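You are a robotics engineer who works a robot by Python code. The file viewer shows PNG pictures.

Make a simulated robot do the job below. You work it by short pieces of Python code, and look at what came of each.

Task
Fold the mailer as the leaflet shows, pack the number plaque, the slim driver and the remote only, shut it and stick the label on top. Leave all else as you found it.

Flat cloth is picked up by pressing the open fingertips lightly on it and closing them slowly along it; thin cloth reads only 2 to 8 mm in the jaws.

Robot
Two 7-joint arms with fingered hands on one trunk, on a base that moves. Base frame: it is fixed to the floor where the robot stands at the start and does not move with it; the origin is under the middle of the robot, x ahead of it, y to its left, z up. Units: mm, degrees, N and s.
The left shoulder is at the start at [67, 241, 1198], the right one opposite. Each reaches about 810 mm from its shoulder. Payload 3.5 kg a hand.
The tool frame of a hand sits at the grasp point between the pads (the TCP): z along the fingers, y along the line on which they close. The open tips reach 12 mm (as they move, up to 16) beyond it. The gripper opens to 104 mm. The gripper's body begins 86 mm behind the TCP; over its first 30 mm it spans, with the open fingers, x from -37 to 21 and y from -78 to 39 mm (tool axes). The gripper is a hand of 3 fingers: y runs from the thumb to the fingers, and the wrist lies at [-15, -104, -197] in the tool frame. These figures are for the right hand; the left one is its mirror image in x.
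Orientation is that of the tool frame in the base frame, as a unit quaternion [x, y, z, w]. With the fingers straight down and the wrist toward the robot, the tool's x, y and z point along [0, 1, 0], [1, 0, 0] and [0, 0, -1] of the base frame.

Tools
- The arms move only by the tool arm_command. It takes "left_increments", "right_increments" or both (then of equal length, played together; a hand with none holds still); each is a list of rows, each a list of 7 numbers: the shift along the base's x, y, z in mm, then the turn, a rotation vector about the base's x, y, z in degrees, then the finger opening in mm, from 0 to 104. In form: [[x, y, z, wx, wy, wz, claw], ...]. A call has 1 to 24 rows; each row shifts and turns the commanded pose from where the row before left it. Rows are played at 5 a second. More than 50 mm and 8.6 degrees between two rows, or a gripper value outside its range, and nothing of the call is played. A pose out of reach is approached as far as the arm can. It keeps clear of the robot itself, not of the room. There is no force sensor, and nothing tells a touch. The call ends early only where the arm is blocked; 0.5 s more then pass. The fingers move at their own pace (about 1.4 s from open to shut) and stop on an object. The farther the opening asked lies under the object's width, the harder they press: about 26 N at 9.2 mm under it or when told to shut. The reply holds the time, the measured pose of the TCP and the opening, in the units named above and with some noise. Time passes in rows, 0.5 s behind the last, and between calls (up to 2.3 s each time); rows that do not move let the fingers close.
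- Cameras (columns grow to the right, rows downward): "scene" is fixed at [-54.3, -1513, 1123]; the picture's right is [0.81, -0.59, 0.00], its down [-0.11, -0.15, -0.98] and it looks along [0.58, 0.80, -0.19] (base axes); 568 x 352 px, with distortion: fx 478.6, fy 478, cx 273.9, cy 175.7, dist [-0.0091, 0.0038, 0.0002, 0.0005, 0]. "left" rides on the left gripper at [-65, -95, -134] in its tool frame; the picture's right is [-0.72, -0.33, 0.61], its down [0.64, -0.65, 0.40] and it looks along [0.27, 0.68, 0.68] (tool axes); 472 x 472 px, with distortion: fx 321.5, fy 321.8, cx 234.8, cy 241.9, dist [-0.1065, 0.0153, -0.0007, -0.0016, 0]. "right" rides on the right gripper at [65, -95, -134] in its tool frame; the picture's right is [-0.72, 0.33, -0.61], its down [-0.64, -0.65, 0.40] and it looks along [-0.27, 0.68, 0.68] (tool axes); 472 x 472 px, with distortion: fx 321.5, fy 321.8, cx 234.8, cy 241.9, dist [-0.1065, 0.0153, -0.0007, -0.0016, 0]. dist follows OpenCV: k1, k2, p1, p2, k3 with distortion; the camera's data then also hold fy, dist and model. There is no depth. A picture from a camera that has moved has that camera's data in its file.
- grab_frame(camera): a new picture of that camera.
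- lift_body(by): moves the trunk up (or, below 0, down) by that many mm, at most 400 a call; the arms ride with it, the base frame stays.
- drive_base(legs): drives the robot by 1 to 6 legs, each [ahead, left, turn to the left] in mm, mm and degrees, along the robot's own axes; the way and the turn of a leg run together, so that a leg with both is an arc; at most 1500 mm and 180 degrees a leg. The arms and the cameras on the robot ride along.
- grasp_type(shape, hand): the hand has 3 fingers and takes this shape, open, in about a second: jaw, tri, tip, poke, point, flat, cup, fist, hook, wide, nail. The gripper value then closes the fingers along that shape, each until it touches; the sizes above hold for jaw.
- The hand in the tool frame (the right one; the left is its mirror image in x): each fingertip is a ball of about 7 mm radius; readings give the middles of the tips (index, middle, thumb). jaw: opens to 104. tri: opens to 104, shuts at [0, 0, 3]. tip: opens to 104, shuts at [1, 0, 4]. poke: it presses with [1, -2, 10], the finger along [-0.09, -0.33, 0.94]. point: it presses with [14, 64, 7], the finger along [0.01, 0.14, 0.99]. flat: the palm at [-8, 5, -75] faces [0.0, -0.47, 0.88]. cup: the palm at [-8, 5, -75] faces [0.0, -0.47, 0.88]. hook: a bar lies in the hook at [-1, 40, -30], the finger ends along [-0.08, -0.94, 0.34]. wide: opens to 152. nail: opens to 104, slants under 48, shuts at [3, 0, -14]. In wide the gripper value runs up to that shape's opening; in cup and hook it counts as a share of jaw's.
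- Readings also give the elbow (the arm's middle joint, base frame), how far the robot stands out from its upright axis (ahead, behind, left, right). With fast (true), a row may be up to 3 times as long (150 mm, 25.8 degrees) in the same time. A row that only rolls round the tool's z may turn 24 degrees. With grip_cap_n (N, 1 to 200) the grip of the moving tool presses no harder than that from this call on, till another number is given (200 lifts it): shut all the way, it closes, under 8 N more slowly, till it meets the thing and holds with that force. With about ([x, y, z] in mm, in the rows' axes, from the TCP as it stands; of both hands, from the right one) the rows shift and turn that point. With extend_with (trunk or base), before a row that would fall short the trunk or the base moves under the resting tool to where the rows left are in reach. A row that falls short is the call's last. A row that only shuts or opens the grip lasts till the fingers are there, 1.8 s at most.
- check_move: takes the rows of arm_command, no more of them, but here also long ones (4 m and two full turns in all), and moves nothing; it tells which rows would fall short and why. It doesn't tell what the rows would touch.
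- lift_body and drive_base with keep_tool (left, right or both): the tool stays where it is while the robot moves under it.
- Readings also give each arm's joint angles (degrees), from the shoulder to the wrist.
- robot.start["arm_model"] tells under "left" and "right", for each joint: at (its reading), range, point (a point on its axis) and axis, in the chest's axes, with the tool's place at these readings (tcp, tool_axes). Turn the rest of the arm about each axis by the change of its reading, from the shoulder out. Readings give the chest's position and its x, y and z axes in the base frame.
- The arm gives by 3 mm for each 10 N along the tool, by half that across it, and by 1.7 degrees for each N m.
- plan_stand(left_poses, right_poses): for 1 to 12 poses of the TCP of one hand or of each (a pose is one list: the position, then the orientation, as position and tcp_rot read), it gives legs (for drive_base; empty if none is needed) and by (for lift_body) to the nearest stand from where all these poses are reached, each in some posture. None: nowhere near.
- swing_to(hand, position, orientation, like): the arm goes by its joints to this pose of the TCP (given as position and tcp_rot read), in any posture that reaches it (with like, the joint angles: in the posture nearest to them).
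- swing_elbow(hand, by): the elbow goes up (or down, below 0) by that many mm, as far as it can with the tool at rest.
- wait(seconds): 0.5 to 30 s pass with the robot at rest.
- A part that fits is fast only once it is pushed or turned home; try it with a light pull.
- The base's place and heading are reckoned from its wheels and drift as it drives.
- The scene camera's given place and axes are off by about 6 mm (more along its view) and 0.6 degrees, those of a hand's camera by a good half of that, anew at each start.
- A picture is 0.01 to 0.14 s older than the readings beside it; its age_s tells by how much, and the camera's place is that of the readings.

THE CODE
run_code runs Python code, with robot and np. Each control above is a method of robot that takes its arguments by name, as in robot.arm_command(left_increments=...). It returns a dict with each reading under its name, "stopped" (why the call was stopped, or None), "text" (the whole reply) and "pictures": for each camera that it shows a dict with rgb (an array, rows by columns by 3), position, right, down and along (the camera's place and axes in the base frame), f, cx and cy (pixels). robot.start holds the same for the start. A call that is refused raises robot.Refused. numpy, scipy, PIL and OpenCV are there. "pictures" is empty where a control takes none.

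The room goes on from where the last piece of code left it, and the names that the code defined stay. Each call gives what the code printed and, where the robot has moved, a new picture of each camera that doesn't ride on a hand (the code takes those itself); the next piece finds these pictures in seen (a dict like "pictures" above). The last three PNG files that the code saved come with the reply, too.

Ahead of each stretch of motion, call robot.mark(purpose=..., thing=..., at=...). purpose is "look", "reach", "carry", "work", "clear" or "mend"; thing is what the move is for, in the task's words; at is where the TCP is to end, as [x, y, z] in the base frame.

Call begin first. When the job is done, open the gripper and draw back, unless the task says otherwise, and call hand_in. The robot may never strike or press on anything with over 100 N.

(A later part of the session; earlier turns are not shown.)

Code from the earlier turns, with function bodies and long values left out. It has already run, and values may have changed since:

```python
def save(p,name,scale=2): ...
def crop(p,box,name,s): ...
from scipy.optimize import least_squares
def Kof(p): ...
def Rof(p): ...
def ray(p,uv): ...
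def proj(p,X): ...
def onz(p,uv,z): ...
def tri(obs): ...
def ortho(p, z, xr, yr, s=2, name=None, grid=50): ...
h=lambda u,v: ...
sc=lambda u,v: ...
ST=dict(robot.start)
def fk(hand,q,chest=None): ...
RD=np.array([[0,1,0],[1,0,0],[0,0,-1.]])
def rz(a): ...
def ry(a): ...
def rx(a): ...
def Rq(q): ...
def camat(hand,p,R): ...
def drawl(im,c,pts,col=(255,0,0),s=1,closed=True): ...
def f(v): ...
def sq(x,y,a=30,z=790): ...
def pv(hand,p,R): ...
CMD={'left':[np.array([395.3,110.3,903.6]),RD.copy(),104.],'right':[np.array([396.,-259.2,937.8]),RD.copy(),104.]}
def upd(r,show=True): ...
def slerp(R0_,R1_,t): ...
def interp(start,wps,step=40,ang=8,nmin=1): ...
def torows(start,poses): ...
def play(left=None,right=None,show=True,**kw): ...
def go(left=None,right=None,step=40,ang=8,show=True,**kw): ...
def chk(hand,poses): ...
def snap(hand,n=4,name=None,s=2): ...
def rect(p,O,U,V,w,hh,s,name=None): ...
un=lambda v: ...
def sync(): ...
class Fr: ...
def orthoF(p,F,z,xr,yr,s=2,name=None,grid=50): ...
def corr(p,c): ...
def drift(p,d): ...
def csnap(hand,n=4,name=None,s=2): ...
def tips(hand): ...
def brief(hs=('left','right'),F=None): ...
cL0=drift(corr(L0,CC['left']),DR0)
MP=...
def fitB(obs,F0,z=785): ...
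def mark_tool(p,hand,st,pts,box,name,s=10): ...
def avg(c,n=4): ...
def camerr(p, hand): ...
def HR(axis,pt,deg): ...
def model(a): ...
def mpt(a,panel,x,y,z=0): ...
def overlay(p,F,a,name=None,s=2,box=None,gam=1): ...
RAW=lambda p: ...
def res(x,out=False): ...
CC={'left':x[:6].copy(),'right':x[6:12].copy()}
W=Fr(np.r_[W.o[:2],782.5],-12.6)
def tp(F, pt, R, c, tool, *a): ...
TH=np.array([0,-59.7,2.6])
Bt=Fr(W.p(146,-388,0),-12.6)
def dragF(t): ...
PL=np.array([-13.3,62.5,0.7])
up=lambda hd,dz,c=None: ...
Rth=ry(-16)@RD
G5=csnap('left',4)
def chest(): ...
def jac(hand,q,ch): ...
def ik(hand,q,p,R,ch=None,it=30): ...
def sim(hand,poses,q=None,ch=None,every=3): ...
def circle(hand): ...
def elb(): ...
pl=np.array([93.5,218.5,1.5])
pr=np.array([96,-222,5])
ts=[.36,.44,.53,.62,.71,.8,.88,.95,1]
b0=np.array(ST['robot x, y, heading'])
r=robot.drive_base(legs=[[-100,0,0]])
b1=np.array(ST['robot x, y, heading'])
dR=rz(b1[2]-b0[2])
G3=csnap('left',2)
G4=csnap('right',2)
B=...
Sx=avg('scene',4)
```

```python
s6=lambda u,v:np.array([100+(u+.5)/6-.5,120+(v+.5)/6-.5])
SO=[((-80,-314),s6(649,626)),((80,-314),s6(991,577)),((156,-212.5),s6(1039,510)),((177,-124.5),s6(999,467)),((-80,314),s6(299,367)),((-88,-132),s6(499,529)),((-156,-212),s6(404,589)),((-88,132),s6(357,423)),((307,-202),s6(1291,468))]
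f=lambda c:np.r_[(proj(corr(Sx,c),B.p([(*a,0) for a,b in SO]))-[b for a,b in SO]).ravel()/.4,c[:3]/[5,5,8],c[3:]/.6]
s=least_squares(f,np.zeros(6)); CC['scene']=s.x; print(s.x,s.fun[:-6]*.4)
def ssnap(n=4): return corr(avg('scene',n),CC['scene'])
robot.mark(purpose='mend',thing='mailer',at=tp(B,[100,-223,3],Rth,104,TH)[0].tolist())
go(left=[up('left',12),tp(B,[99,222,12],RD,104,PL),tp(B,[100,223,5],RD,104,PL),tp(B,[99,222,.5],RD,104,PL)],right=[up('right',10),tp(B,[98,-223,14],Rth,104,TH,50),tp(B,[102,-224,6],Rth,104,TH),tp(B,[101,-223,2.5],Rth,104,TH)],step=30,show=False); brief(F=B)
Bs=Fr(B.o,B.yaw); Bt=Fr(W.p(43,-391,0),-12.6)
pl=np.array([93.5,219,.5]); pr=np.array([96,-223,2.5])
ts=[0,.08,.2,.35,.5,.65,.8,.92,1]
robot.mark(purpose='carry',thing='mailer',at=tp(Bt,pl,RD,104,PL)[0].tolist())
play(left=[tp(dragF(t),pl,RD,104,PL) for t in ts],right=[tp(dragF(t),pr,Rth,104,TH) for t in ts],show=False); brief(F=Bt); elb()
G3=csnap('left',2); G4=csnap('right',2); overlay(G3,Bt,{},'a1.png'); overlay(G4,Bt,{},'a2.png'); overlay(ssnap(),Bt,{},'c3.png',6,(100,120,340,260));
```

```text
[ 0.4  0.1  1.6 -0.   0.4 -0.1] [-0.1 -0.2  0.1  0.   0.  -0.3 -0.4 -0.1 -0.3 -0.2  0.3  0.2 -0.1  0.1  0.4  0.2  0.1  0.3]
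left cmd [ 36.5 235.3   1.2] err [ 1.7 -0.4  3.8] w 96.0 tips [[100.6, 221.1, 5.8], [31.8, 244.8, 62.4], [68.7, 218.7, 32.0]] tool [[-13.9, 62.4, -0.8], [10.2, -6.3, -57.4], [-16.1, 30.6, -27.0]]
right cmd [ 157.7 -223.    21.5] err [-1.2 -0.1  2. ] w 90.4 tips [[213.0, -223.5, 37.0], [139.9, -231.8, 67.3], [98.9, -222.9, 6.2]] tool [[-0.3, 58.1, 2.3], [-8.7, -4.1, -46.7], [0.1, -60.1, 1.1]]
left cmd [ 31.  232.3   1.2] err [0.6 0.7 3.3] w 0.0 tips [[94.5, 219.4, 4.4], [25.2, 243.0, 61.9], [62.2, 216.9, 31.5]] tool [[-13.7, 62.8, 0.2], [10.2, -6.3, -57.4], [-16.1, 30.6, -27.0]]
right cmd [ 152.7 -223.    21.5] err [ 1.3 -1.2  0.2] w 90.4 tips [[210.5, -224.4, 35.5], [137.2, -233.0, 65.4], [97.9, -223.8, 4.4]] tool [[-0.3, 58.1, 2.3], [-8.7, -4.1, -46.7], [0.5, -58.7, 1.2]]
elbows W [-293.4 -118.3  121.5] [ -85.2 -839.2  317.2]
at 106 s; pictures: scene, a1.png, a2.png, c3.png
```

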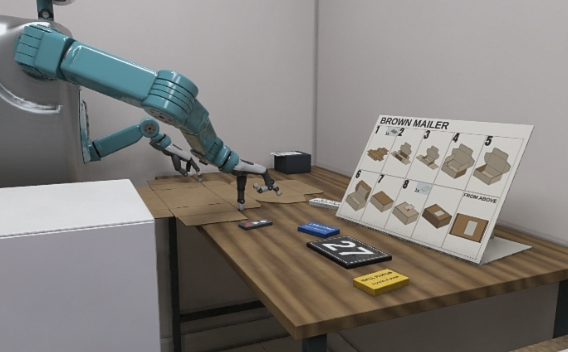

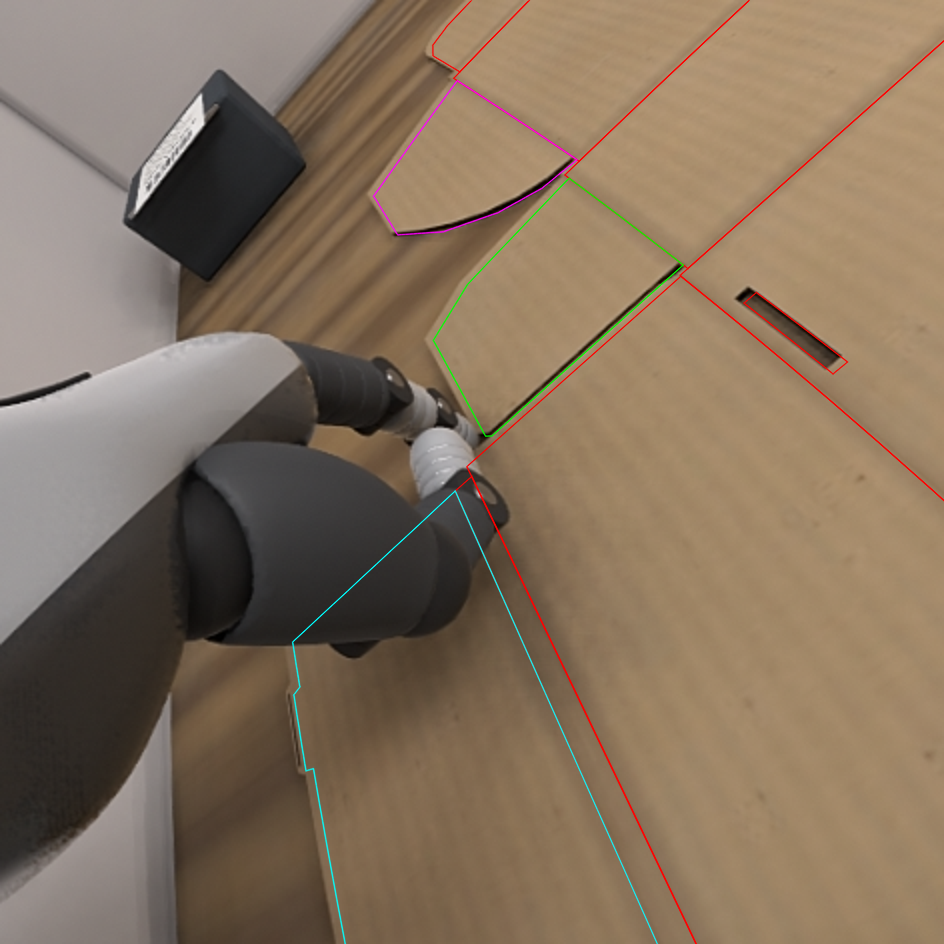

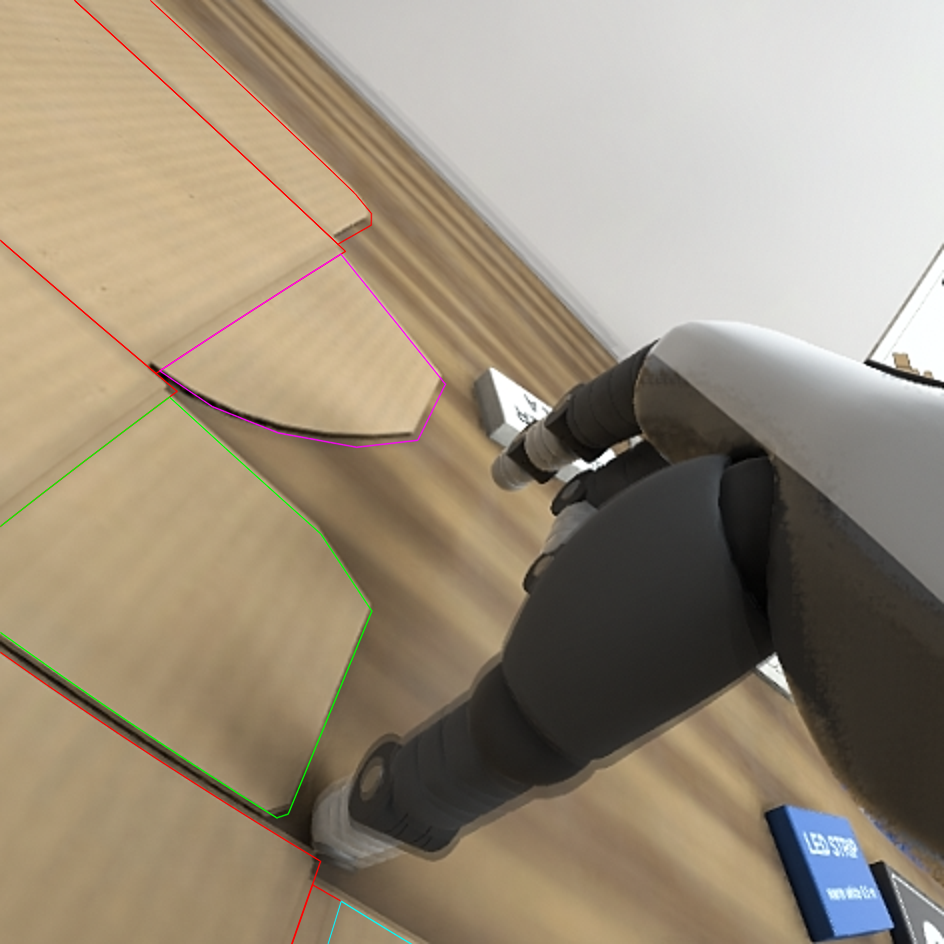

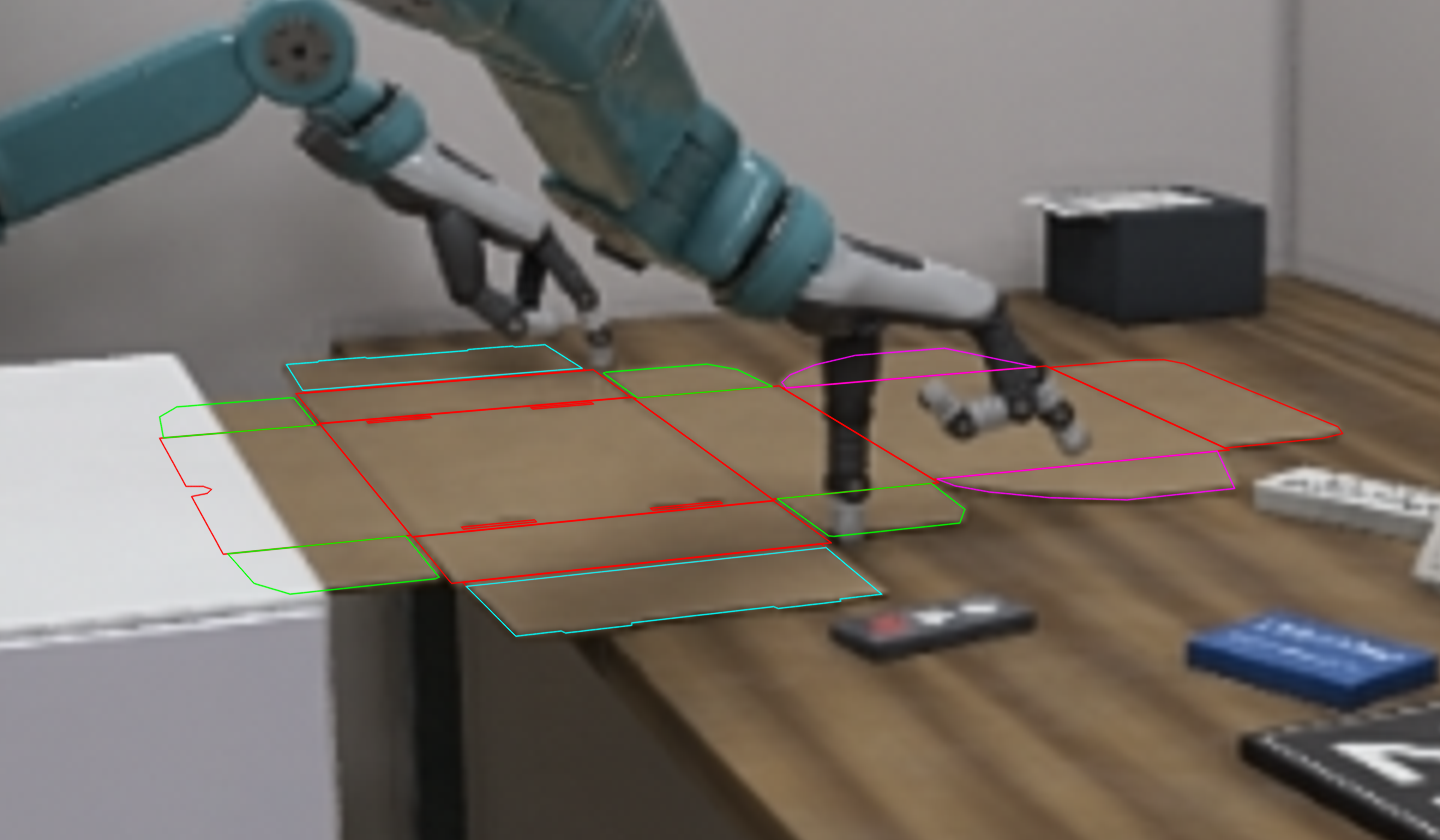

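```python
B=fitB([(G3,dict(cLb=(682,265),sLb=(788,325),wL0=(575,159),wL1=(395,233))),(G4,dict(wR0=(152,365),wR1=(412,433),wR2=(440,376),eRb1=(370,604),eRb0=(287,812)))],Bt,782.5); print(W.inv(B.o),B.yaw)
TH58=np.array([0.3,-37.1,-8.1])
def arcF(th,r,y,off=9.5):
    t=np.radians(th); return np.array([-88.5-r*np.cos(t)-off*np.sin(t),y,-1.25+r*np.sin(t)-off*np.cos(t)])
for yaw,pit,y in ((0,20,-95),(30,20,-105),(50,20,-110),(65,20,-115)):
    R=rz(yaw)@ry(-pit)@RD
    ps=interp(CMD['right'],[up('right',40,80),tp(B,[-190,y-10,30],R,58,TH58),tp(B,[-190,y-10,-13],R,58,TH58),tp(B,[-160,y,-12],R,58,TH58)]+[tp(B,arcF(t,70,y),R,58,TH58) for t in (30,60,90,120)],60,15)
    print(yaw,len(ps)); chk('right',ps); sim('right',ps,every=4)
```

```text
fit [ 580.1 -168.1  -12.6] res [[-0.8, 1.7], [0.5, 2.2], [0.3, 1.4], [-1.3, 1.0], [0.7, -1.9], [0.1, -2.1], [-1.4, -2.5], [0.1, 0.0], [1.7, 0.1]]
[  44.9 -389.7    0. ] -12.613276208789165
0 13
right hand would fall short: row 6, 7, 8, 9, 10, 11, 12 (row 6: the arm would meet the robot's body; short by 22.0 mm and 0.0 degrees; another posture of the arm reaches the last pose; with extend_with the robot looks for a place from which the rows are in reach)
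right fingertips at the last pose, as now bent (base frame): [[591.0, -268.0, 871.0], [515.0, -260.0, 896.0], [482.0, -244.0, 831.0]]
r 3 e0.0 q [  71   37 -110  126   -4  -89  106] elb [ -99 -836  287] wr [-116 -570  204] tcp [  44 -554   48]
r 7 e0.0 q [  36   25 -108  124  -36 -106   98] elb [-196 -779  158] wr [-273 -510  142] tcp [-107 -495   -8]
r 11 e0.0 q [  48   24  -93  130  -19 -106   87] elb [-141 -775  193] wr [-181 -500  223] tcp [ -15 -485   74]
r 12 e0.0 q [  50   25  -90  125  -15 -100   87] elb [-132 -779  203] wr [-145 -500  219] tcp [  21 -485   69]
30 13
right hand would fall short: row 7 (row 7: the arm would meet the robot's body; short by 30.0 mm and 3.0 degrees; another posture of the arm reaches the last pose; with extend_with the robot looks for a place from which the rows are in reach)
right fingertips at the last pose, as now bent (base frame): [[586.0, -230.0, 871.0], [518.0, -261.0, 896.0], [481.0, -263.0, 831.0]]
r 3 e0.0 q [  73   44 -112  128   -8  -71   99] elb [-115 -868  305] wr [-109 -607  203] tcp [  42 -550   48]
r 7 e0.0 q [  56   34 -126  130  -35  -81   98] elb [-139 -826  225] wr [-248 -582  142] tcp [-112 -486   -8]
r 11 e0.0 q [  73   37 -115  135  -11  -74   92] elb [ -95 -836  294] wr [-156 -572  223] tcp [ -20 -476   74]
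r 12 e0.0 q [  76   37 -113  129   -8  -67   93] elb [ -90 -836  306] wr [-120 -572  219] tcp [  16 -476   69]
50 13
every row is in reach
right fingertips at the last pose, as now bent (base frame): [[571.0, -206.0, 871.0], [517.0, -259.0, 896.0], [483.0, -274.0, 831.0]]
r 3 e0.0 q [  75   48 -113  127  -10  -58   94] elb [-126 -885  316] wr [-101 -630  203] tcp [  37 -548   48]
r 7 e0.0 q [  60   43 -124  130  -36  -54   89] elb [-148 -865  254] wr [-216 -618  142] tcp [-121 -481   -8]
r 11 e0.0 q [  80   43 -119  133  -11  -46   85] elb [-103 -866  330] wr [-124 -608  223] tcp [ -29 -471   74]
r 12 e0.0 q [  83   42 -118  126   -8  -40   86] elb [ -95 -861  338] wr [ -87 -608  219] tcp [   8 -471   69]
65 13
every row is in reach
right fingertips at the last pose, as now bent (base frame): [[553.0, -194.0, 871.0], [514.0, -259.0, 896.0], [485.0, -281.0, 831.0]]
r 3 e0.0 q [  76   51 -114  126  -10  -47   90] elb [-135 -896  325] wr [ -93 -648  203] tcp [  33 -547   48]
r 7 e0.0 q [  63   47 -122  128  -34  -33   82] elb [-151 -882  273] wr [-185 -637  142] tcp [-129 -481   -8]
r 11 e0.0 q [  87   45 -123  129  -10  -26   80] elb [-101 -874  356] wr [ -93 -627  223] tcp [ -37 -471   74]
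r 12 e0.0 q [  89   43 -122  122   -8  -20   81] elb [ -93 -866  361] wr [ -57 -627  219] tcp [  -1 -471   69]
at 110 s; pictures: scene
```

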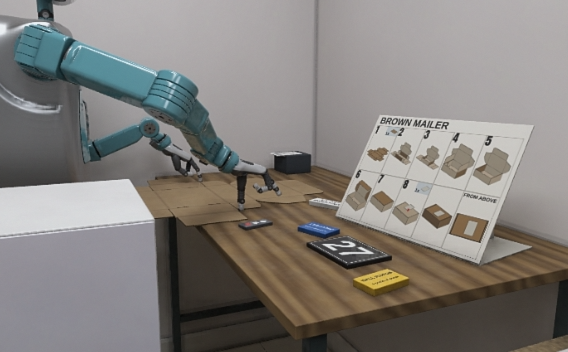

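```python
Rfw=rz(46)@ry(-20)@RD; yF=-100
Rh=ry(20)@RD
rp=interp(CMD['right'],[up('right',25,85),tp(B,[-30,-170,50],slerp(Rth,Rfw,.55),62,TH58),tp(B,[-165,yF-18,30],Rfw,58,TH58),tp(B,[-190,yF-18,12],Rfw,58,TH58,20),tp(B,[-190,yF-18,-13],Rfw,58,TH58,15)],40,8)
lp=interp(CMD['left'],[up('left',20,90),tp(B,[50,90,35],Rh,90,PL),tp(B,[38,60,14],Rh,90,PL,20),tp(B,[38,60,2],Rh,90,PL,5)],35,6)
chk('right',rp+[tp(B,[-168,yF,-13],Rfw,58,TH58)]); chk('left',lp); sim('left',lp,every=4);
robot.mark(purpose='reach',thing='front wall of the mailer',at=rp[-1][0].tolist())
play(left=lp,right=rp); brief(F=B); elb()
H1=csnap('left',2); H2=csnap('right',2); overlay(H1,B,{},'a1.png'); overlay(H2,B,{},'a2.png');
```

```text
every row is in reach
right fingertips at the last pose, as now bent (base frame): [[473.0, -178.0, 794.0], [416.0, -227.0, 819.0], [381.0, -239.0, 754.0]]
every row is in reach
left fingertips at the last pose, as now bent (base frame): [[633.0, -120.0, 789.0], [592.0, -86.0, 866.0], [611.0, -118.0, 825.0]]
l 3 e0.0 q [  19    6  -13  116    4 -105   15] elb [-236 -170  124] wr [  -4 -239  266] tcp [  46 -254   48]
l 7 e0.0 q [  20    0  -21  112   -2 -108   20] elb [-235 -206  124] wr [  -6 -301  253] tcp [  24 -316   32]
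l 9 e0.0 q [  19    0  -21  111   -2 -106   20] elb [-239 -205  123] wr [  -6 -301  245] tcp [  24 -316   24]
t 116.7 stopped None base [145.3, -114.6, -12.5] chest [189.1, -126.6, 1198.4]
  left [577.2 -93.3 810.5] err [ 1.1 -1.2  4. ] rot err [-0.1 -0.7  0.1] w 96.1 elbow [384.4, 126.5, 921.9] q [25.7, 12.6, -32.7, 111.9, 11.2, -105.0, 36.4]
  right [ 401.9 -222.4  776.5] err [ 1.4 -1.1  1.9] rot err [-0.2  0.1  0. ] w 57.9 elbow [287.7, -585.5, 1034.2] q [58.5, 42.1, -123.4, 130.5, -35.3, -58.4, 90.1]
left cmd [-20.5  73.3  24. ] err [ 1.3 -1.   4. ] w 96.1 tips [[39.7, 58.4, 6.6], [-6.2, 82.5, 84.3], [18.7, 56.3, 43.3]] tool [[-14.0, 62.6, 0.7], [10.2, -6.3, -57.4], [-16.1, 30.6, -27.0]]
right cmd [-163.6  -91.1   -7.9] err [ 1.6 -0.8  1.9] w 57.9 tips [[-140.6, -69.1, 12.4], [-169.5, -112.1, 36.6], [-187.3, -118.4, -11.7]] tool [[0.4, 35.7, -6.7], [-8.7, -4.1, -46.7], [-0.2, -36.4, -7.0]]
elbows W [-210.4 -144.9  139.4] [-149.4 -860.9  251.7]
at 117 s; pictures: scene, a1.png, a2.png
```

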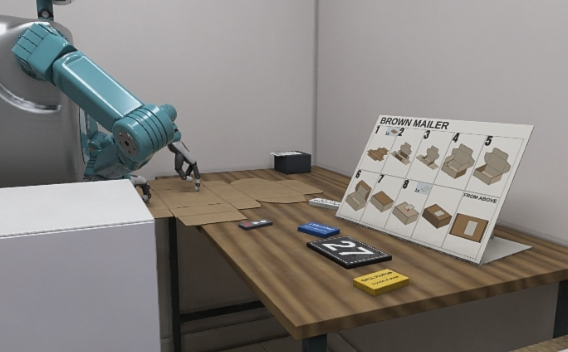

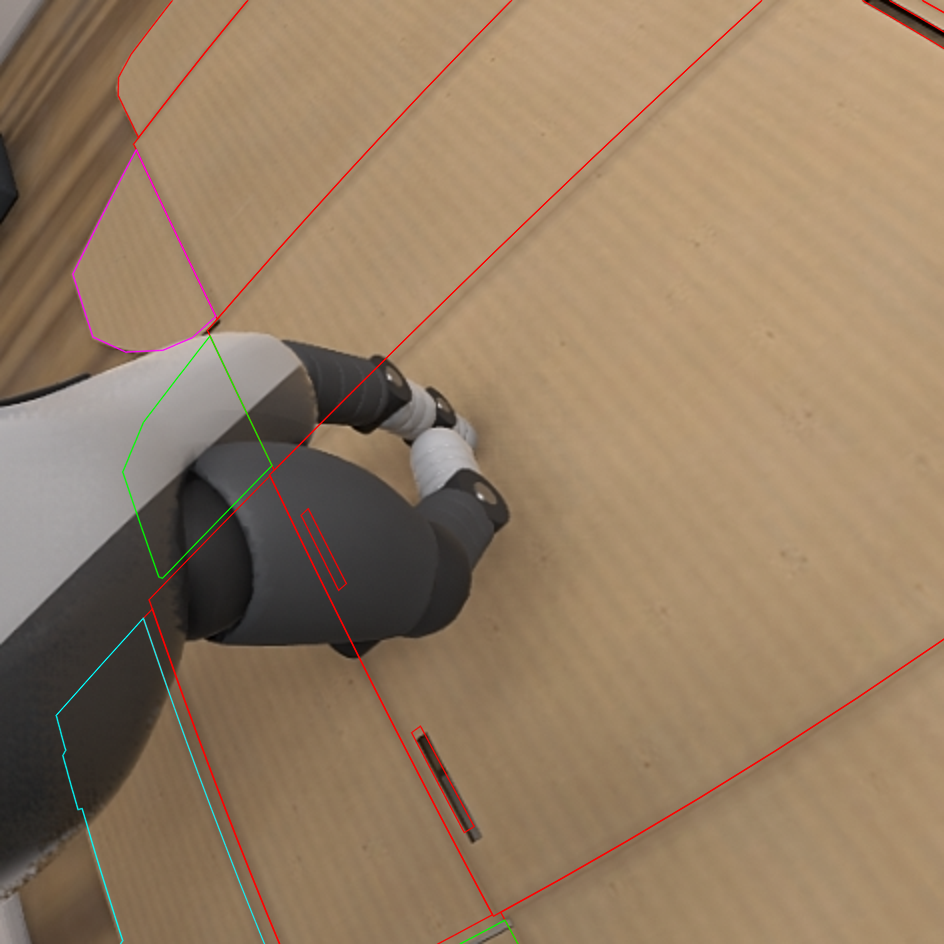

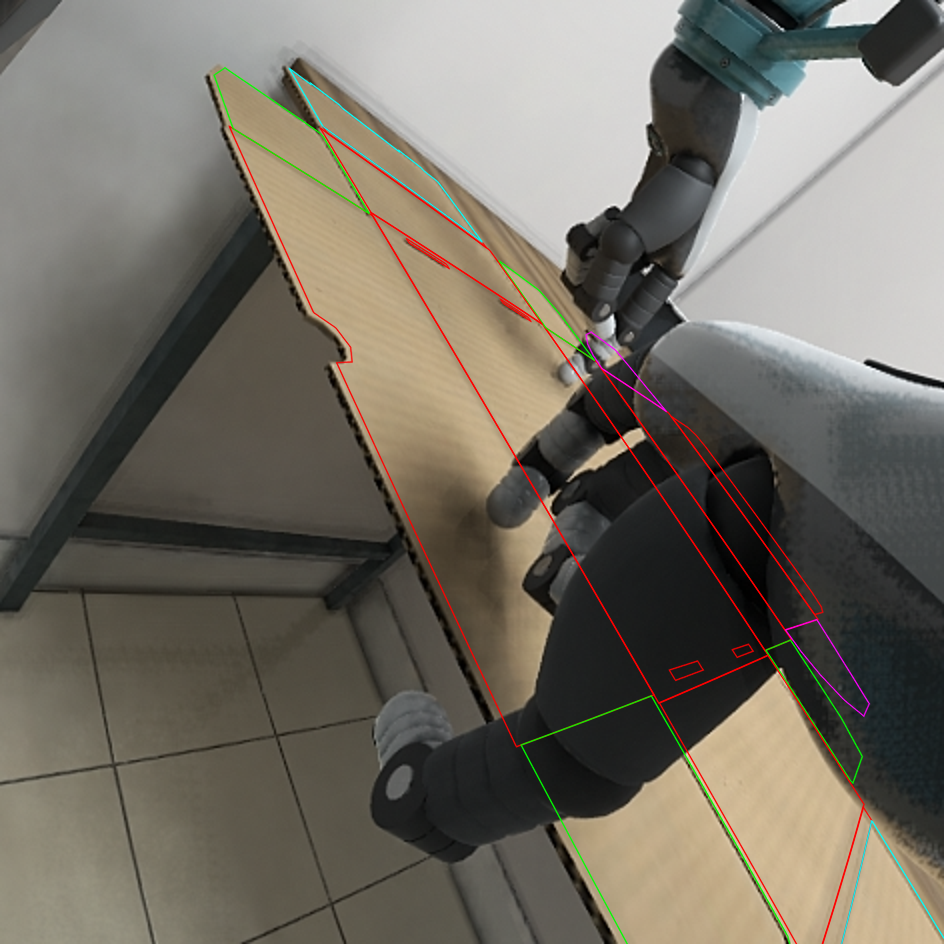

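```python
robot.mark(purpose='work',thing='front wall of the mailer',at=tp(B,arcF(115,68,yF),Rfw,58,TH58)[0].tolist())
rp=[tp(B,[-182,yF-12,-16],Rfw,58,TH58),tp(B,[-174,yF-5,-16],Rfw,58,TH58),tp(B,[-167,yF,-14],Rfw,58,TH58)]
rp+=[tp(B,arcF(t,r,yF),Rfw,58,TH58) for t,r in ((4,78),(12,77),(21,76),(30,74),(40,72),(50,71))]
play(right=rp,show=False); brief(F=B)
H2=csnap('right',2); overlay(H2,B,dict(f=50),'a2.png'); overlay(ssnap(),B,dict(f=50),'c3.png',6,(100,100,340,260));
```

```text
left cmd [-20.5  73.3  24. ] err [ 3.2 -0.4  7.5] w 0.1 tips [[48.2, 59.9, 12.0], [-5.6, 83.5, 88.0], [20.4, 57.3, 47.8]] tool [[-13.7, 68.1, -1.6], [10.2, -6.3, -57.4], [-16.1, 30.6, -27.0]]
right cmd [-115.1  -73.1   52.1] err [0.5 0.  0.9] w 57.8 tips [[-93.0, -50.3, 71.4], [-121.8, -93.4, 95.5], [-142.0, -99.9, 48.2]] tool [[0.4, 35.7, -6.7], [-8.7, -4.1, -46.7], [1.2, -37.7, -8.5]]
at 119 s; pictures: scene, a2.png, c3.png
```

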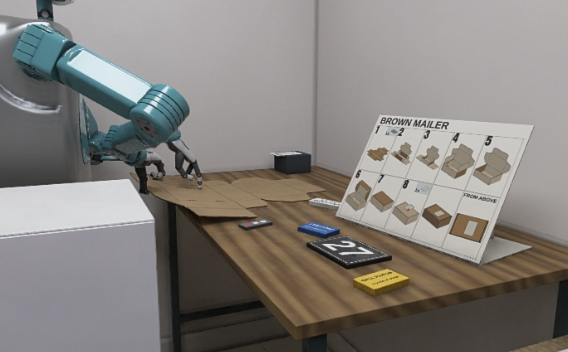

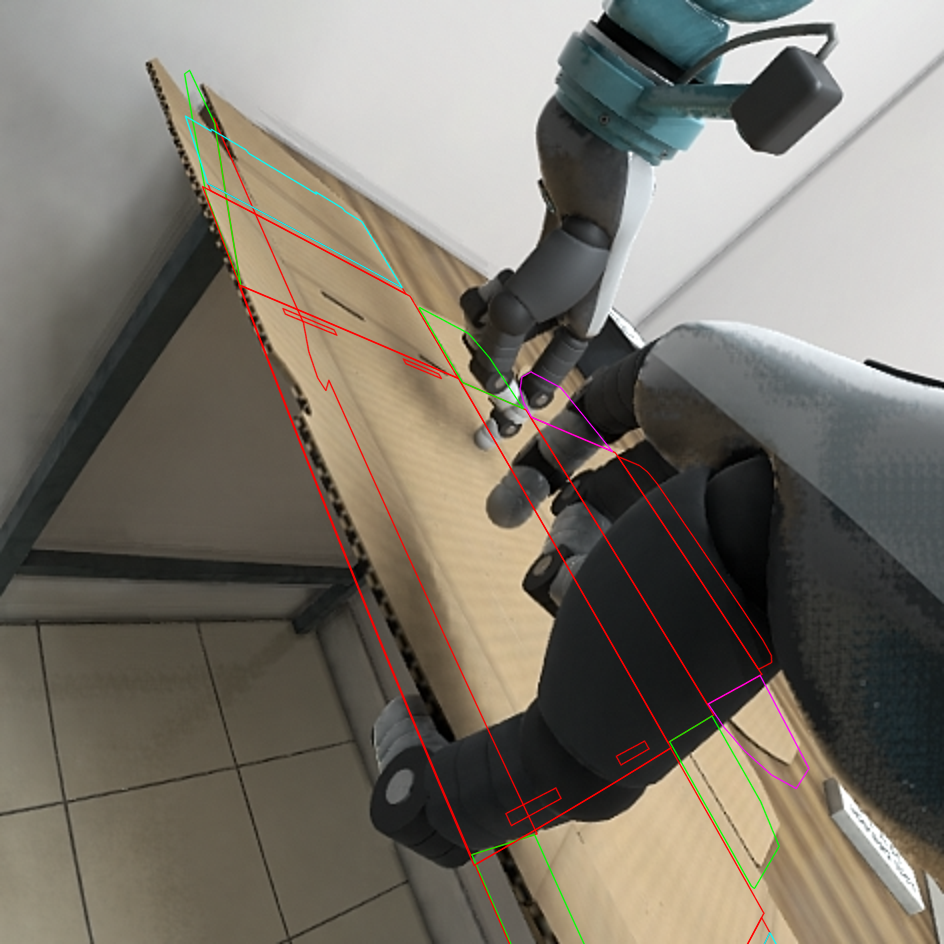

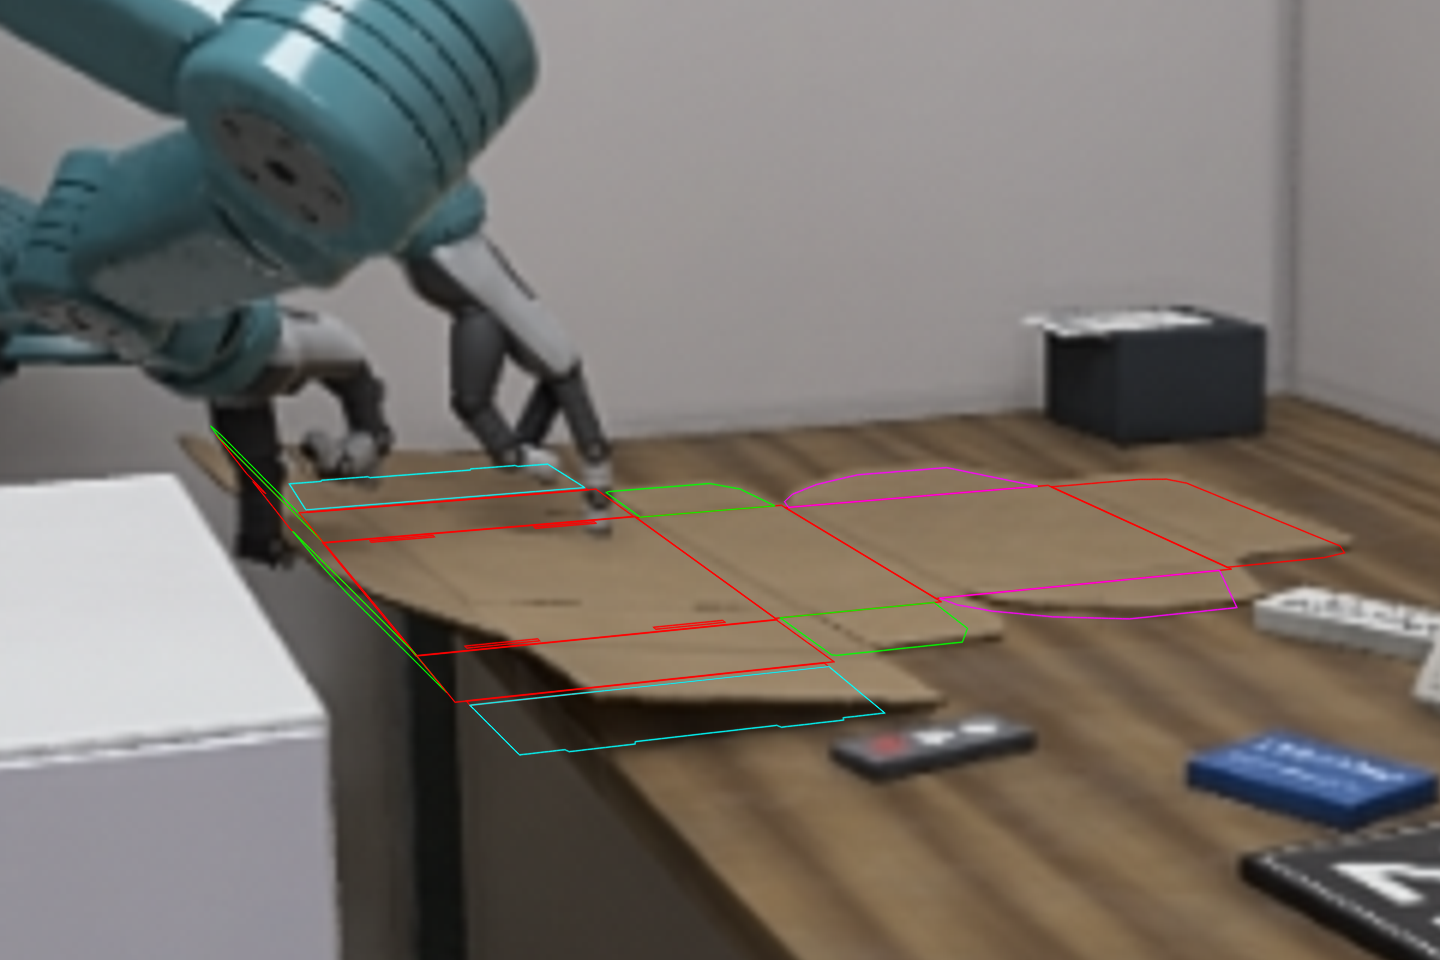

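```python
class Fr6(Fr):
    def __init__(s,o,yaw,pitch=0,roll=0): s.o=np.array(o,float); s.yaw=yaw; s.pitch=pitch; s.roll=roll; s.R=rz(yaw)@ry(pitch)@rx(roll)
def fit(obs,F0,a0,free,pose='xyw',prior=None):
    # obs: (picture, panel, (x,y), pixel[, weight]) ; pixel in original px.  a point may be a segment ((x,y),(x,y)): the pixel lies on that line
    def unpack(v):
        d=dict(zip(pose,v[:len(pose)])); g=lambda k:d.get(k,0)
        F=Fr6(F0.o+[g('x'),g('y'),g('z')],F0.yaw+g('w'),getattr(F0,'pitch',0)+g('p'),getattr(F0,'roll',0)+g('r'))
        a=dict(a0); a.update(zip(free,v[len(pose):])); return F,a
    def f(v,pr=True):
        F,a=unpack(v); M=model(a); r=[]
        for o in obs:
            p,pan,xy,uv=o[:4]; T=M[pan][0]; w=o[4] if len(o)>4 else 1
            P=lambda q:F.p((T@np.array([q[0],q[1],q[2] if len(q)>2 else 0,1.]))[:3])
            if np.ndim(xy)==1: r+=list((proj(p,P(xy))-uv)*w)
            else:
                n=un(np.cross(P(xy[0])-p['position'],P(xy[1])-p['position'])); r+=[n@ray(p,uv)*p['f']*w]
        if pr:
            r+=list(v[:len(pose)]/40)+[(a[k]-a0.get(k,0))/(prior or {}).get(k,60) for k in free]
        return np.array(r)
    s=least_squares(f,np.r_[np.zeros(len(pose)),[a0.get(k,0) for k in free]],loss='soft_l1',f_scale=1.5)
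    F,a=unpack(s.x); print('W',W.inv(F.o),'yaw %.1f pitch %.1f roll %.1f'%(F.yaw,F.pitch,F.roll),{k:round(float(a[k]),1) for k in free},'\n res',f(s.x,False)); return F,a
H1=csnap('left',2,'a1.png'); save(H2,'a2.png'); S=ssnap()
s6=lambda u,v:np.array([100+(u+.5)/6-.5,100+(v+.5)/6-.5])
Fx,ax_=fit([(H2,'base',(-46,128),h(343,306)),(H2,'base',(46,128),h(437,367)),(H2,'efL',(-156,212),h(153,60)),(H2,'f',(-174,-11.5),h(303,432)),(H2,'f',((-174,-11.5),(-174,-130)),h(432,690)),(H2,'iL',(-80,314),h(206,85)),(H2,'ebR',(93,-212),h(762,872)),(H2,'wR',(248,-202),h(787,762)),
 (S,'base',(-46,-128),s6(540,602)),(S,'base',(46,-128),s6(728,606)),(S,'iR',(80,-314),s6(944,700)),(S,'ebR',(156,-212),s6(1002,634)),(S,'efL',(-156,212),s6(180,438))],B,dict(f=25),['f','b','oR','oL'],'xyzwpr')
overlay(S,Fx,ax_,'c3.png',6,(100,100,340,260));
```

```text
W [  57.  -395.4   13.2] yaw -9.0 pitch 8.9 roll 0.0 {'f': 13.8, 'b': 8.0, 'oR': 0.4, 'oL': 0.6} 
 res [ 1.1  0.8 -1.7 -0.3 -0.   0.3  1.1 -1.2 -1.6 -1.7 -1.4  0.3 -1.   1.   3.4  1.3 -0.1  0.2  0.7  1.2  0.1  0.5  0.7  1.3 -0. ]
at 119 s; pictures: a1.png, a2.png, c3.png
```

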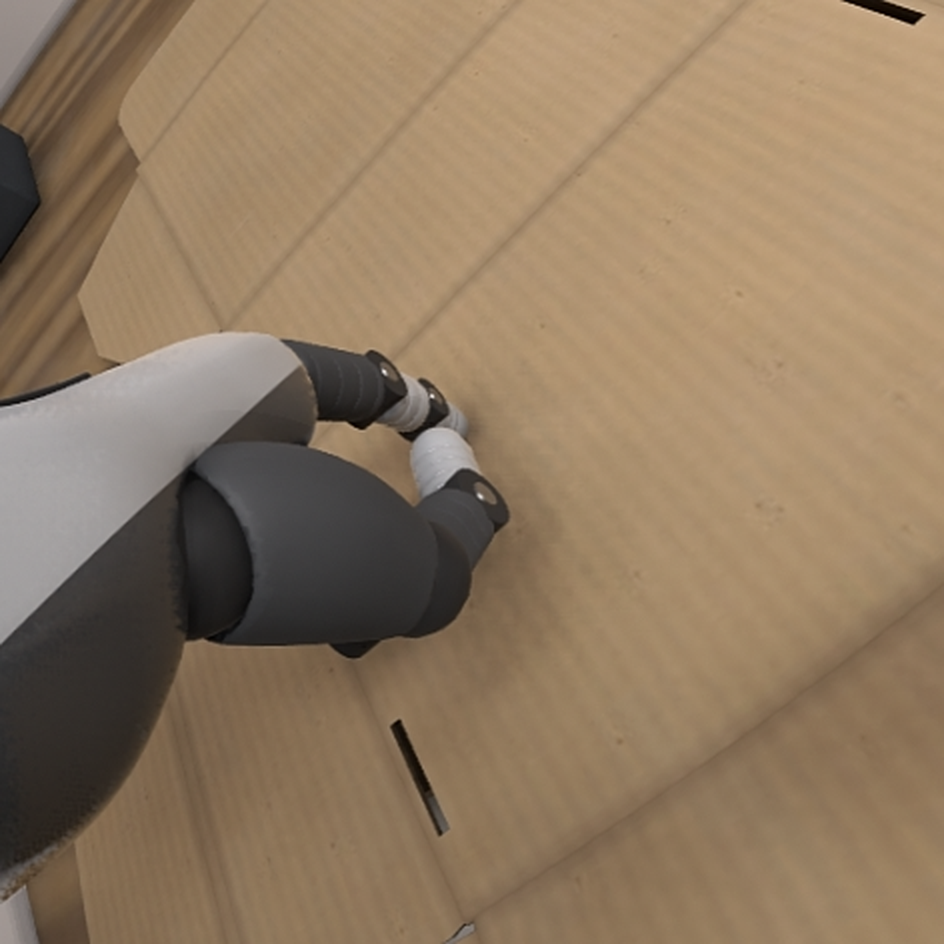

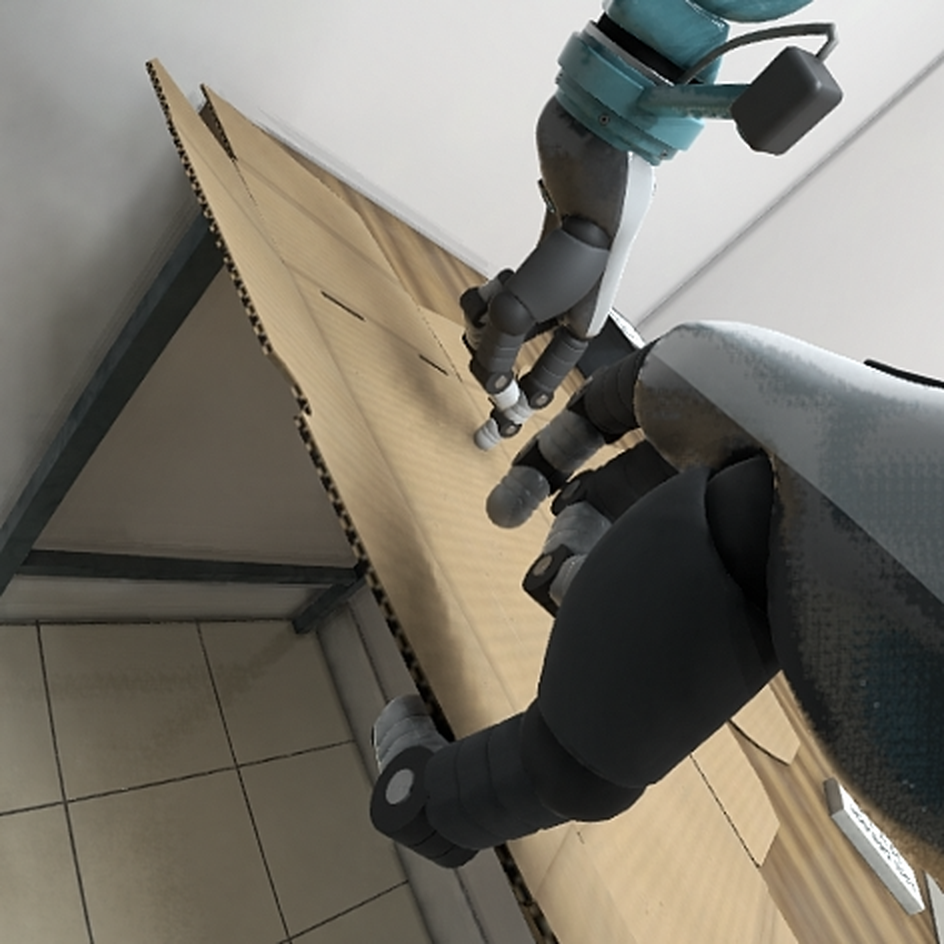

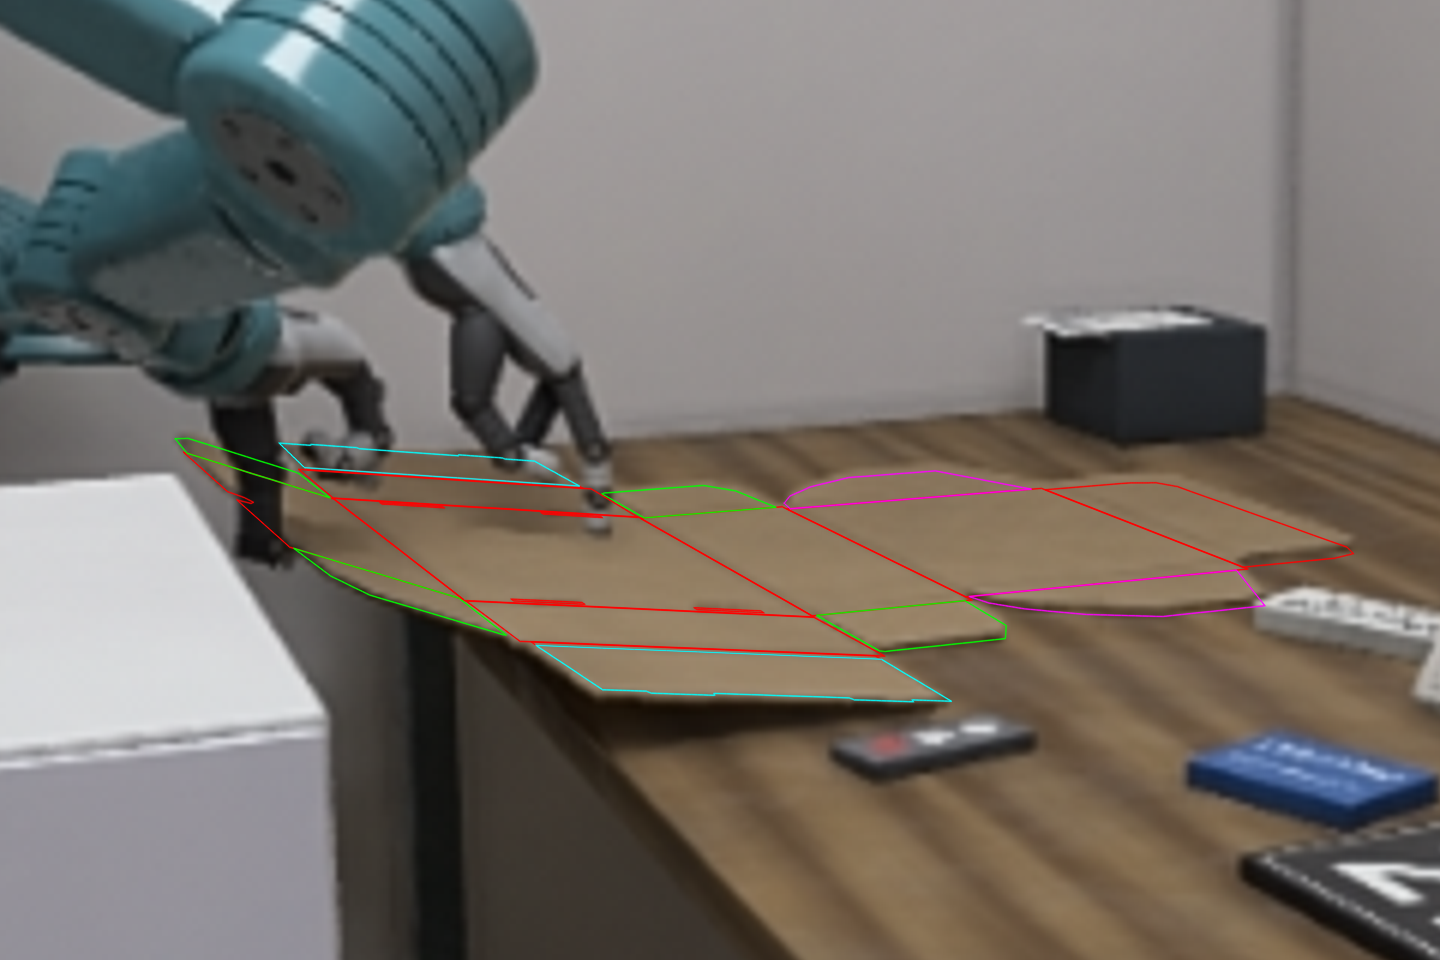

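```python
robot.mark(purpose='mend',thing='front wall of the mailer',at=tp(B,[-149,-100,-12],Rfw,58,TH58)[0].tolist())
play(right=[tp(B,p,Rfw,58,TH58) for p in ([-143,-100,38],[-146,-100,22],[-148,-100,6],[-149,-100,-8],[-149,-100,-12])],show=False)
H2=csnap('right',2,'a2.png'); H1=csnap('left',2)
Bn=Fr(W.p(56,-395,0),-9)
overlay(H1,Bn,{},'a1.png');overlay(H2,Bn,{},'a2.png'); brief(F=Bn)
Rh2=rz(-80)@ry(3)@RD
lp=interp(CMD['left'],[up('left',25),tp(Bn,[-15,-10,30],Rh2,90,PL),tp(Bn,[-20,-15,12],Rh2,90,PL,20),tp(Bn,[-20,-15,0],Rh2,90,PL,6)],35,8)
chk('left',lp); sim('left',lp);
```

```text
left cmd [-26.6  80.4  24. ] err [ 0.7 -1.5  4.5] w 95.8 tips [[30.4, 62.7, 7.7], [-12.4, 88.4, 84.8], [10.9, 60.6, 44.0]] tool [[-12.8, 60.8, 0.9], [10.2, -6.3, -57.4], [-16.1, 30.6, -27.0]]
right cmd [-137.8  -59.3   -6.9] err [2.2 1.2 1.8] w 57.8 tips [[-112.8, -36.7, 13.3], [-144.3, -77.8, 37.4], [-162.8, -82.2, -11.4]] tool [[0.4, 35.7, -6.7], [-8.7, -4.1, -46.7], [0.5, -36.3, -6.4]]
every row is in reach
left fingertips at the last pose, as now bent (base frame): [[570.0, -187.0, 786.0], [592.0, -122.0, 847.0], [565.0, -159.0, 815.0]]
l 2 e0.0 q [  28   16  -32  115   20 -102   25] elb [-202 -128  143] wr [  -8 -289  264] tcp [  28 -322   46]
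l 5 e0.0 q [ 28  20 -33 113  32 -91   6] elb [-201 -103  151] wr [  -1 -270  255] tcp [  32 -329   42]
l 8 e0.0 q [ 31  24 -35 109  46 -83 -17] elb [-193  -87  161] wr [  16 -254  244] tcp [  37 -337   37]
l 11 e0.0 q [ 32  24 -37 103  54 -78 -35] elb [-190  -85  164] wr [  28 -253  218] tcp [  35 -347   16]
l 13 e0.0 q [ 31  24 -38 101  53 -76 -36] elb [-193  -87  161] wr [  28 -253  206] tcp [  35 -347    4]
at 121 s; pictures: scene, a1.png, a2.png
```

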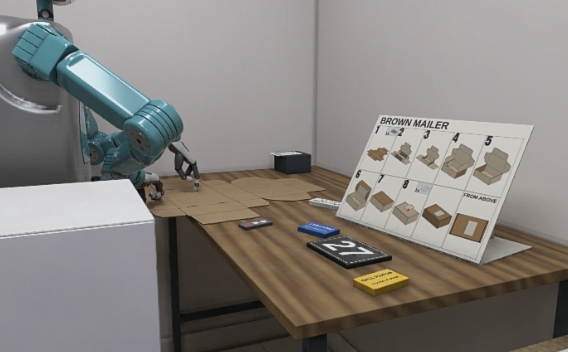

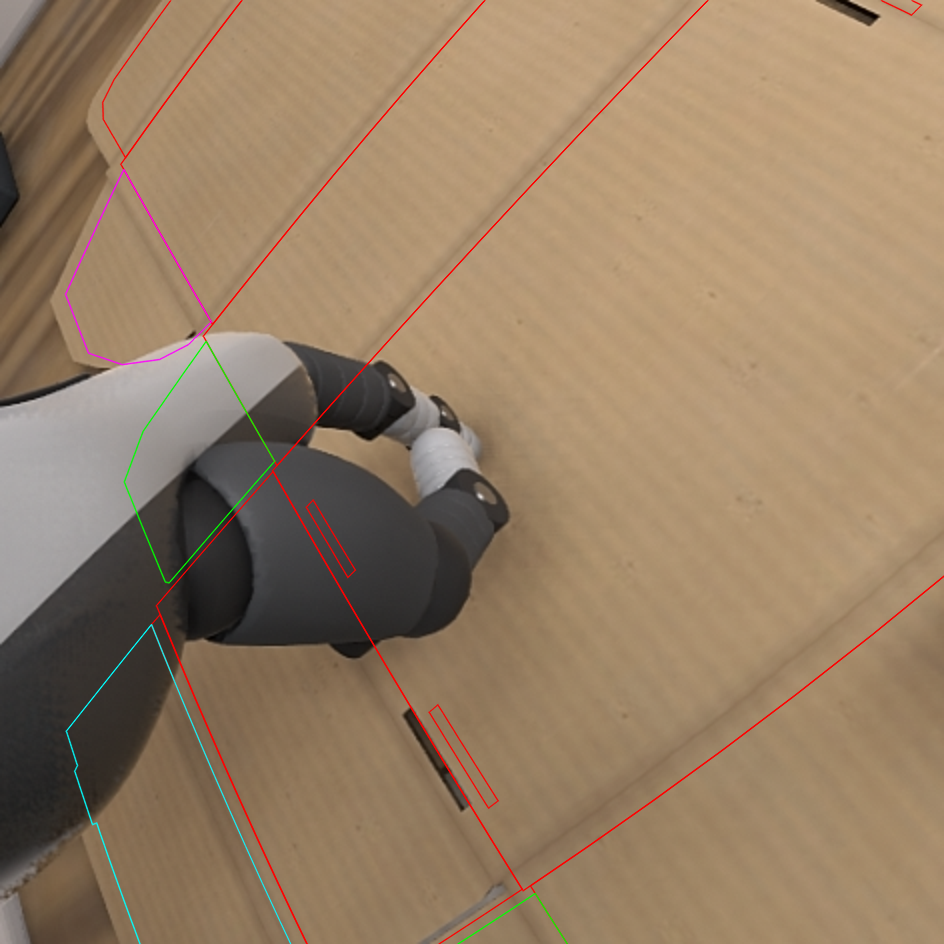

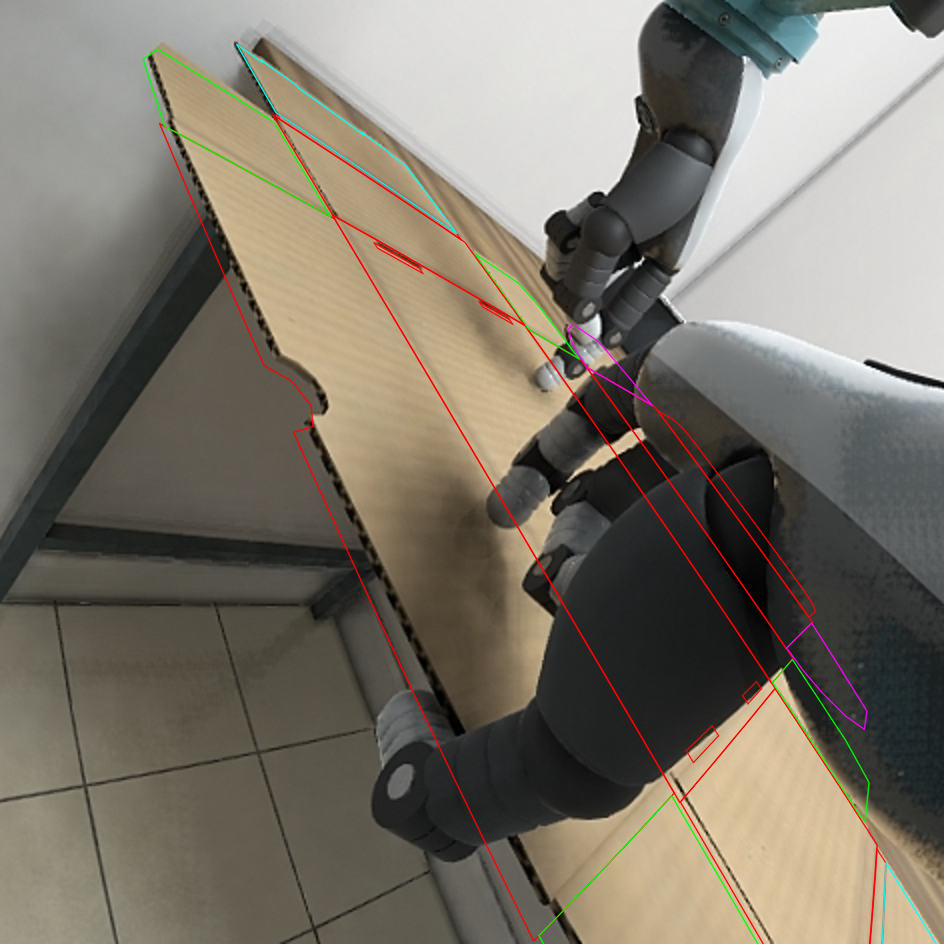

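```python
Fx,ax_=fit([(H1,'base',(-46,128),h(436,759)),(H1,'base',(-88,132),h(502,886)),(H1,'wL',(307,202),h(51,298)),(H1,'wL',(248,202),h(73,359)),(H1,'base',(28.5,-128),h(875,18)),(H2,'base',(-46,128),h(397,254)),(H2,'efL',(-156,212),h(164,43)),(H2,'f',(-174,-11.5),h(313,416)),(H2,'f',(-174,11.5),h(280,354)),(H2,'f',((-174,-11.5),(-174,-130)),h(443,692)),(H2,'base',(-88,-132),h(675,777))],Bn,dict(f=2),['f'])
B=Fx; brief(F=B)
for n in ('cLf','cRf','iLf','iRf'): print(n,W.inv(B.p(*MP[n],0)))
```

```text
W [  62. -387.    0.] yaw -8.2 pitch 0.0 roll 0.0 {'f': 1.1} 
 res [ 1.  -2.   0.9 -2.6  1.5  3.5  1.7  2.   0.5 -1.   0.9 -1.  -0.4  1.1 -1.5  0.1 -0.3 -0.8  1.1 -1.6 -5.8]
left cmd [-32.   73.3  24. ] err [ 0.7 -1.6  4.5] w 95.8 tips [[24.7, 54.7, 7.7], [-17.8, 81.1, 84.8], [5.1, 52.9, 44.0]] tool [[-12.8, 60.8, 0.9], [10.2, -6.3, -57.4], [-16.1, 30.6, -27.0]]
right cmd [-145.1  -64.9   -6.9] err [2.2 1.2 1.8] w 57.8 tips [[-119.8, -42.7, 13.3], [-151.9, -83.3, 37.4], [-170.4, -87.5, -11.4]] tool [[0.4, 35.7, -6.7], [-8.7, -4.1, -46.7], [0.5, -36.3, -6.4]]
cLf [ -35.9 -262.1    0. ]
cRf [ -15.7 -525.4    0. ]
iLf [-41.8 -80.1   0. ]
iRf [   6.2 -706.2    0. ]
at 121 s; pictures: none, as the robot has not moved
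```

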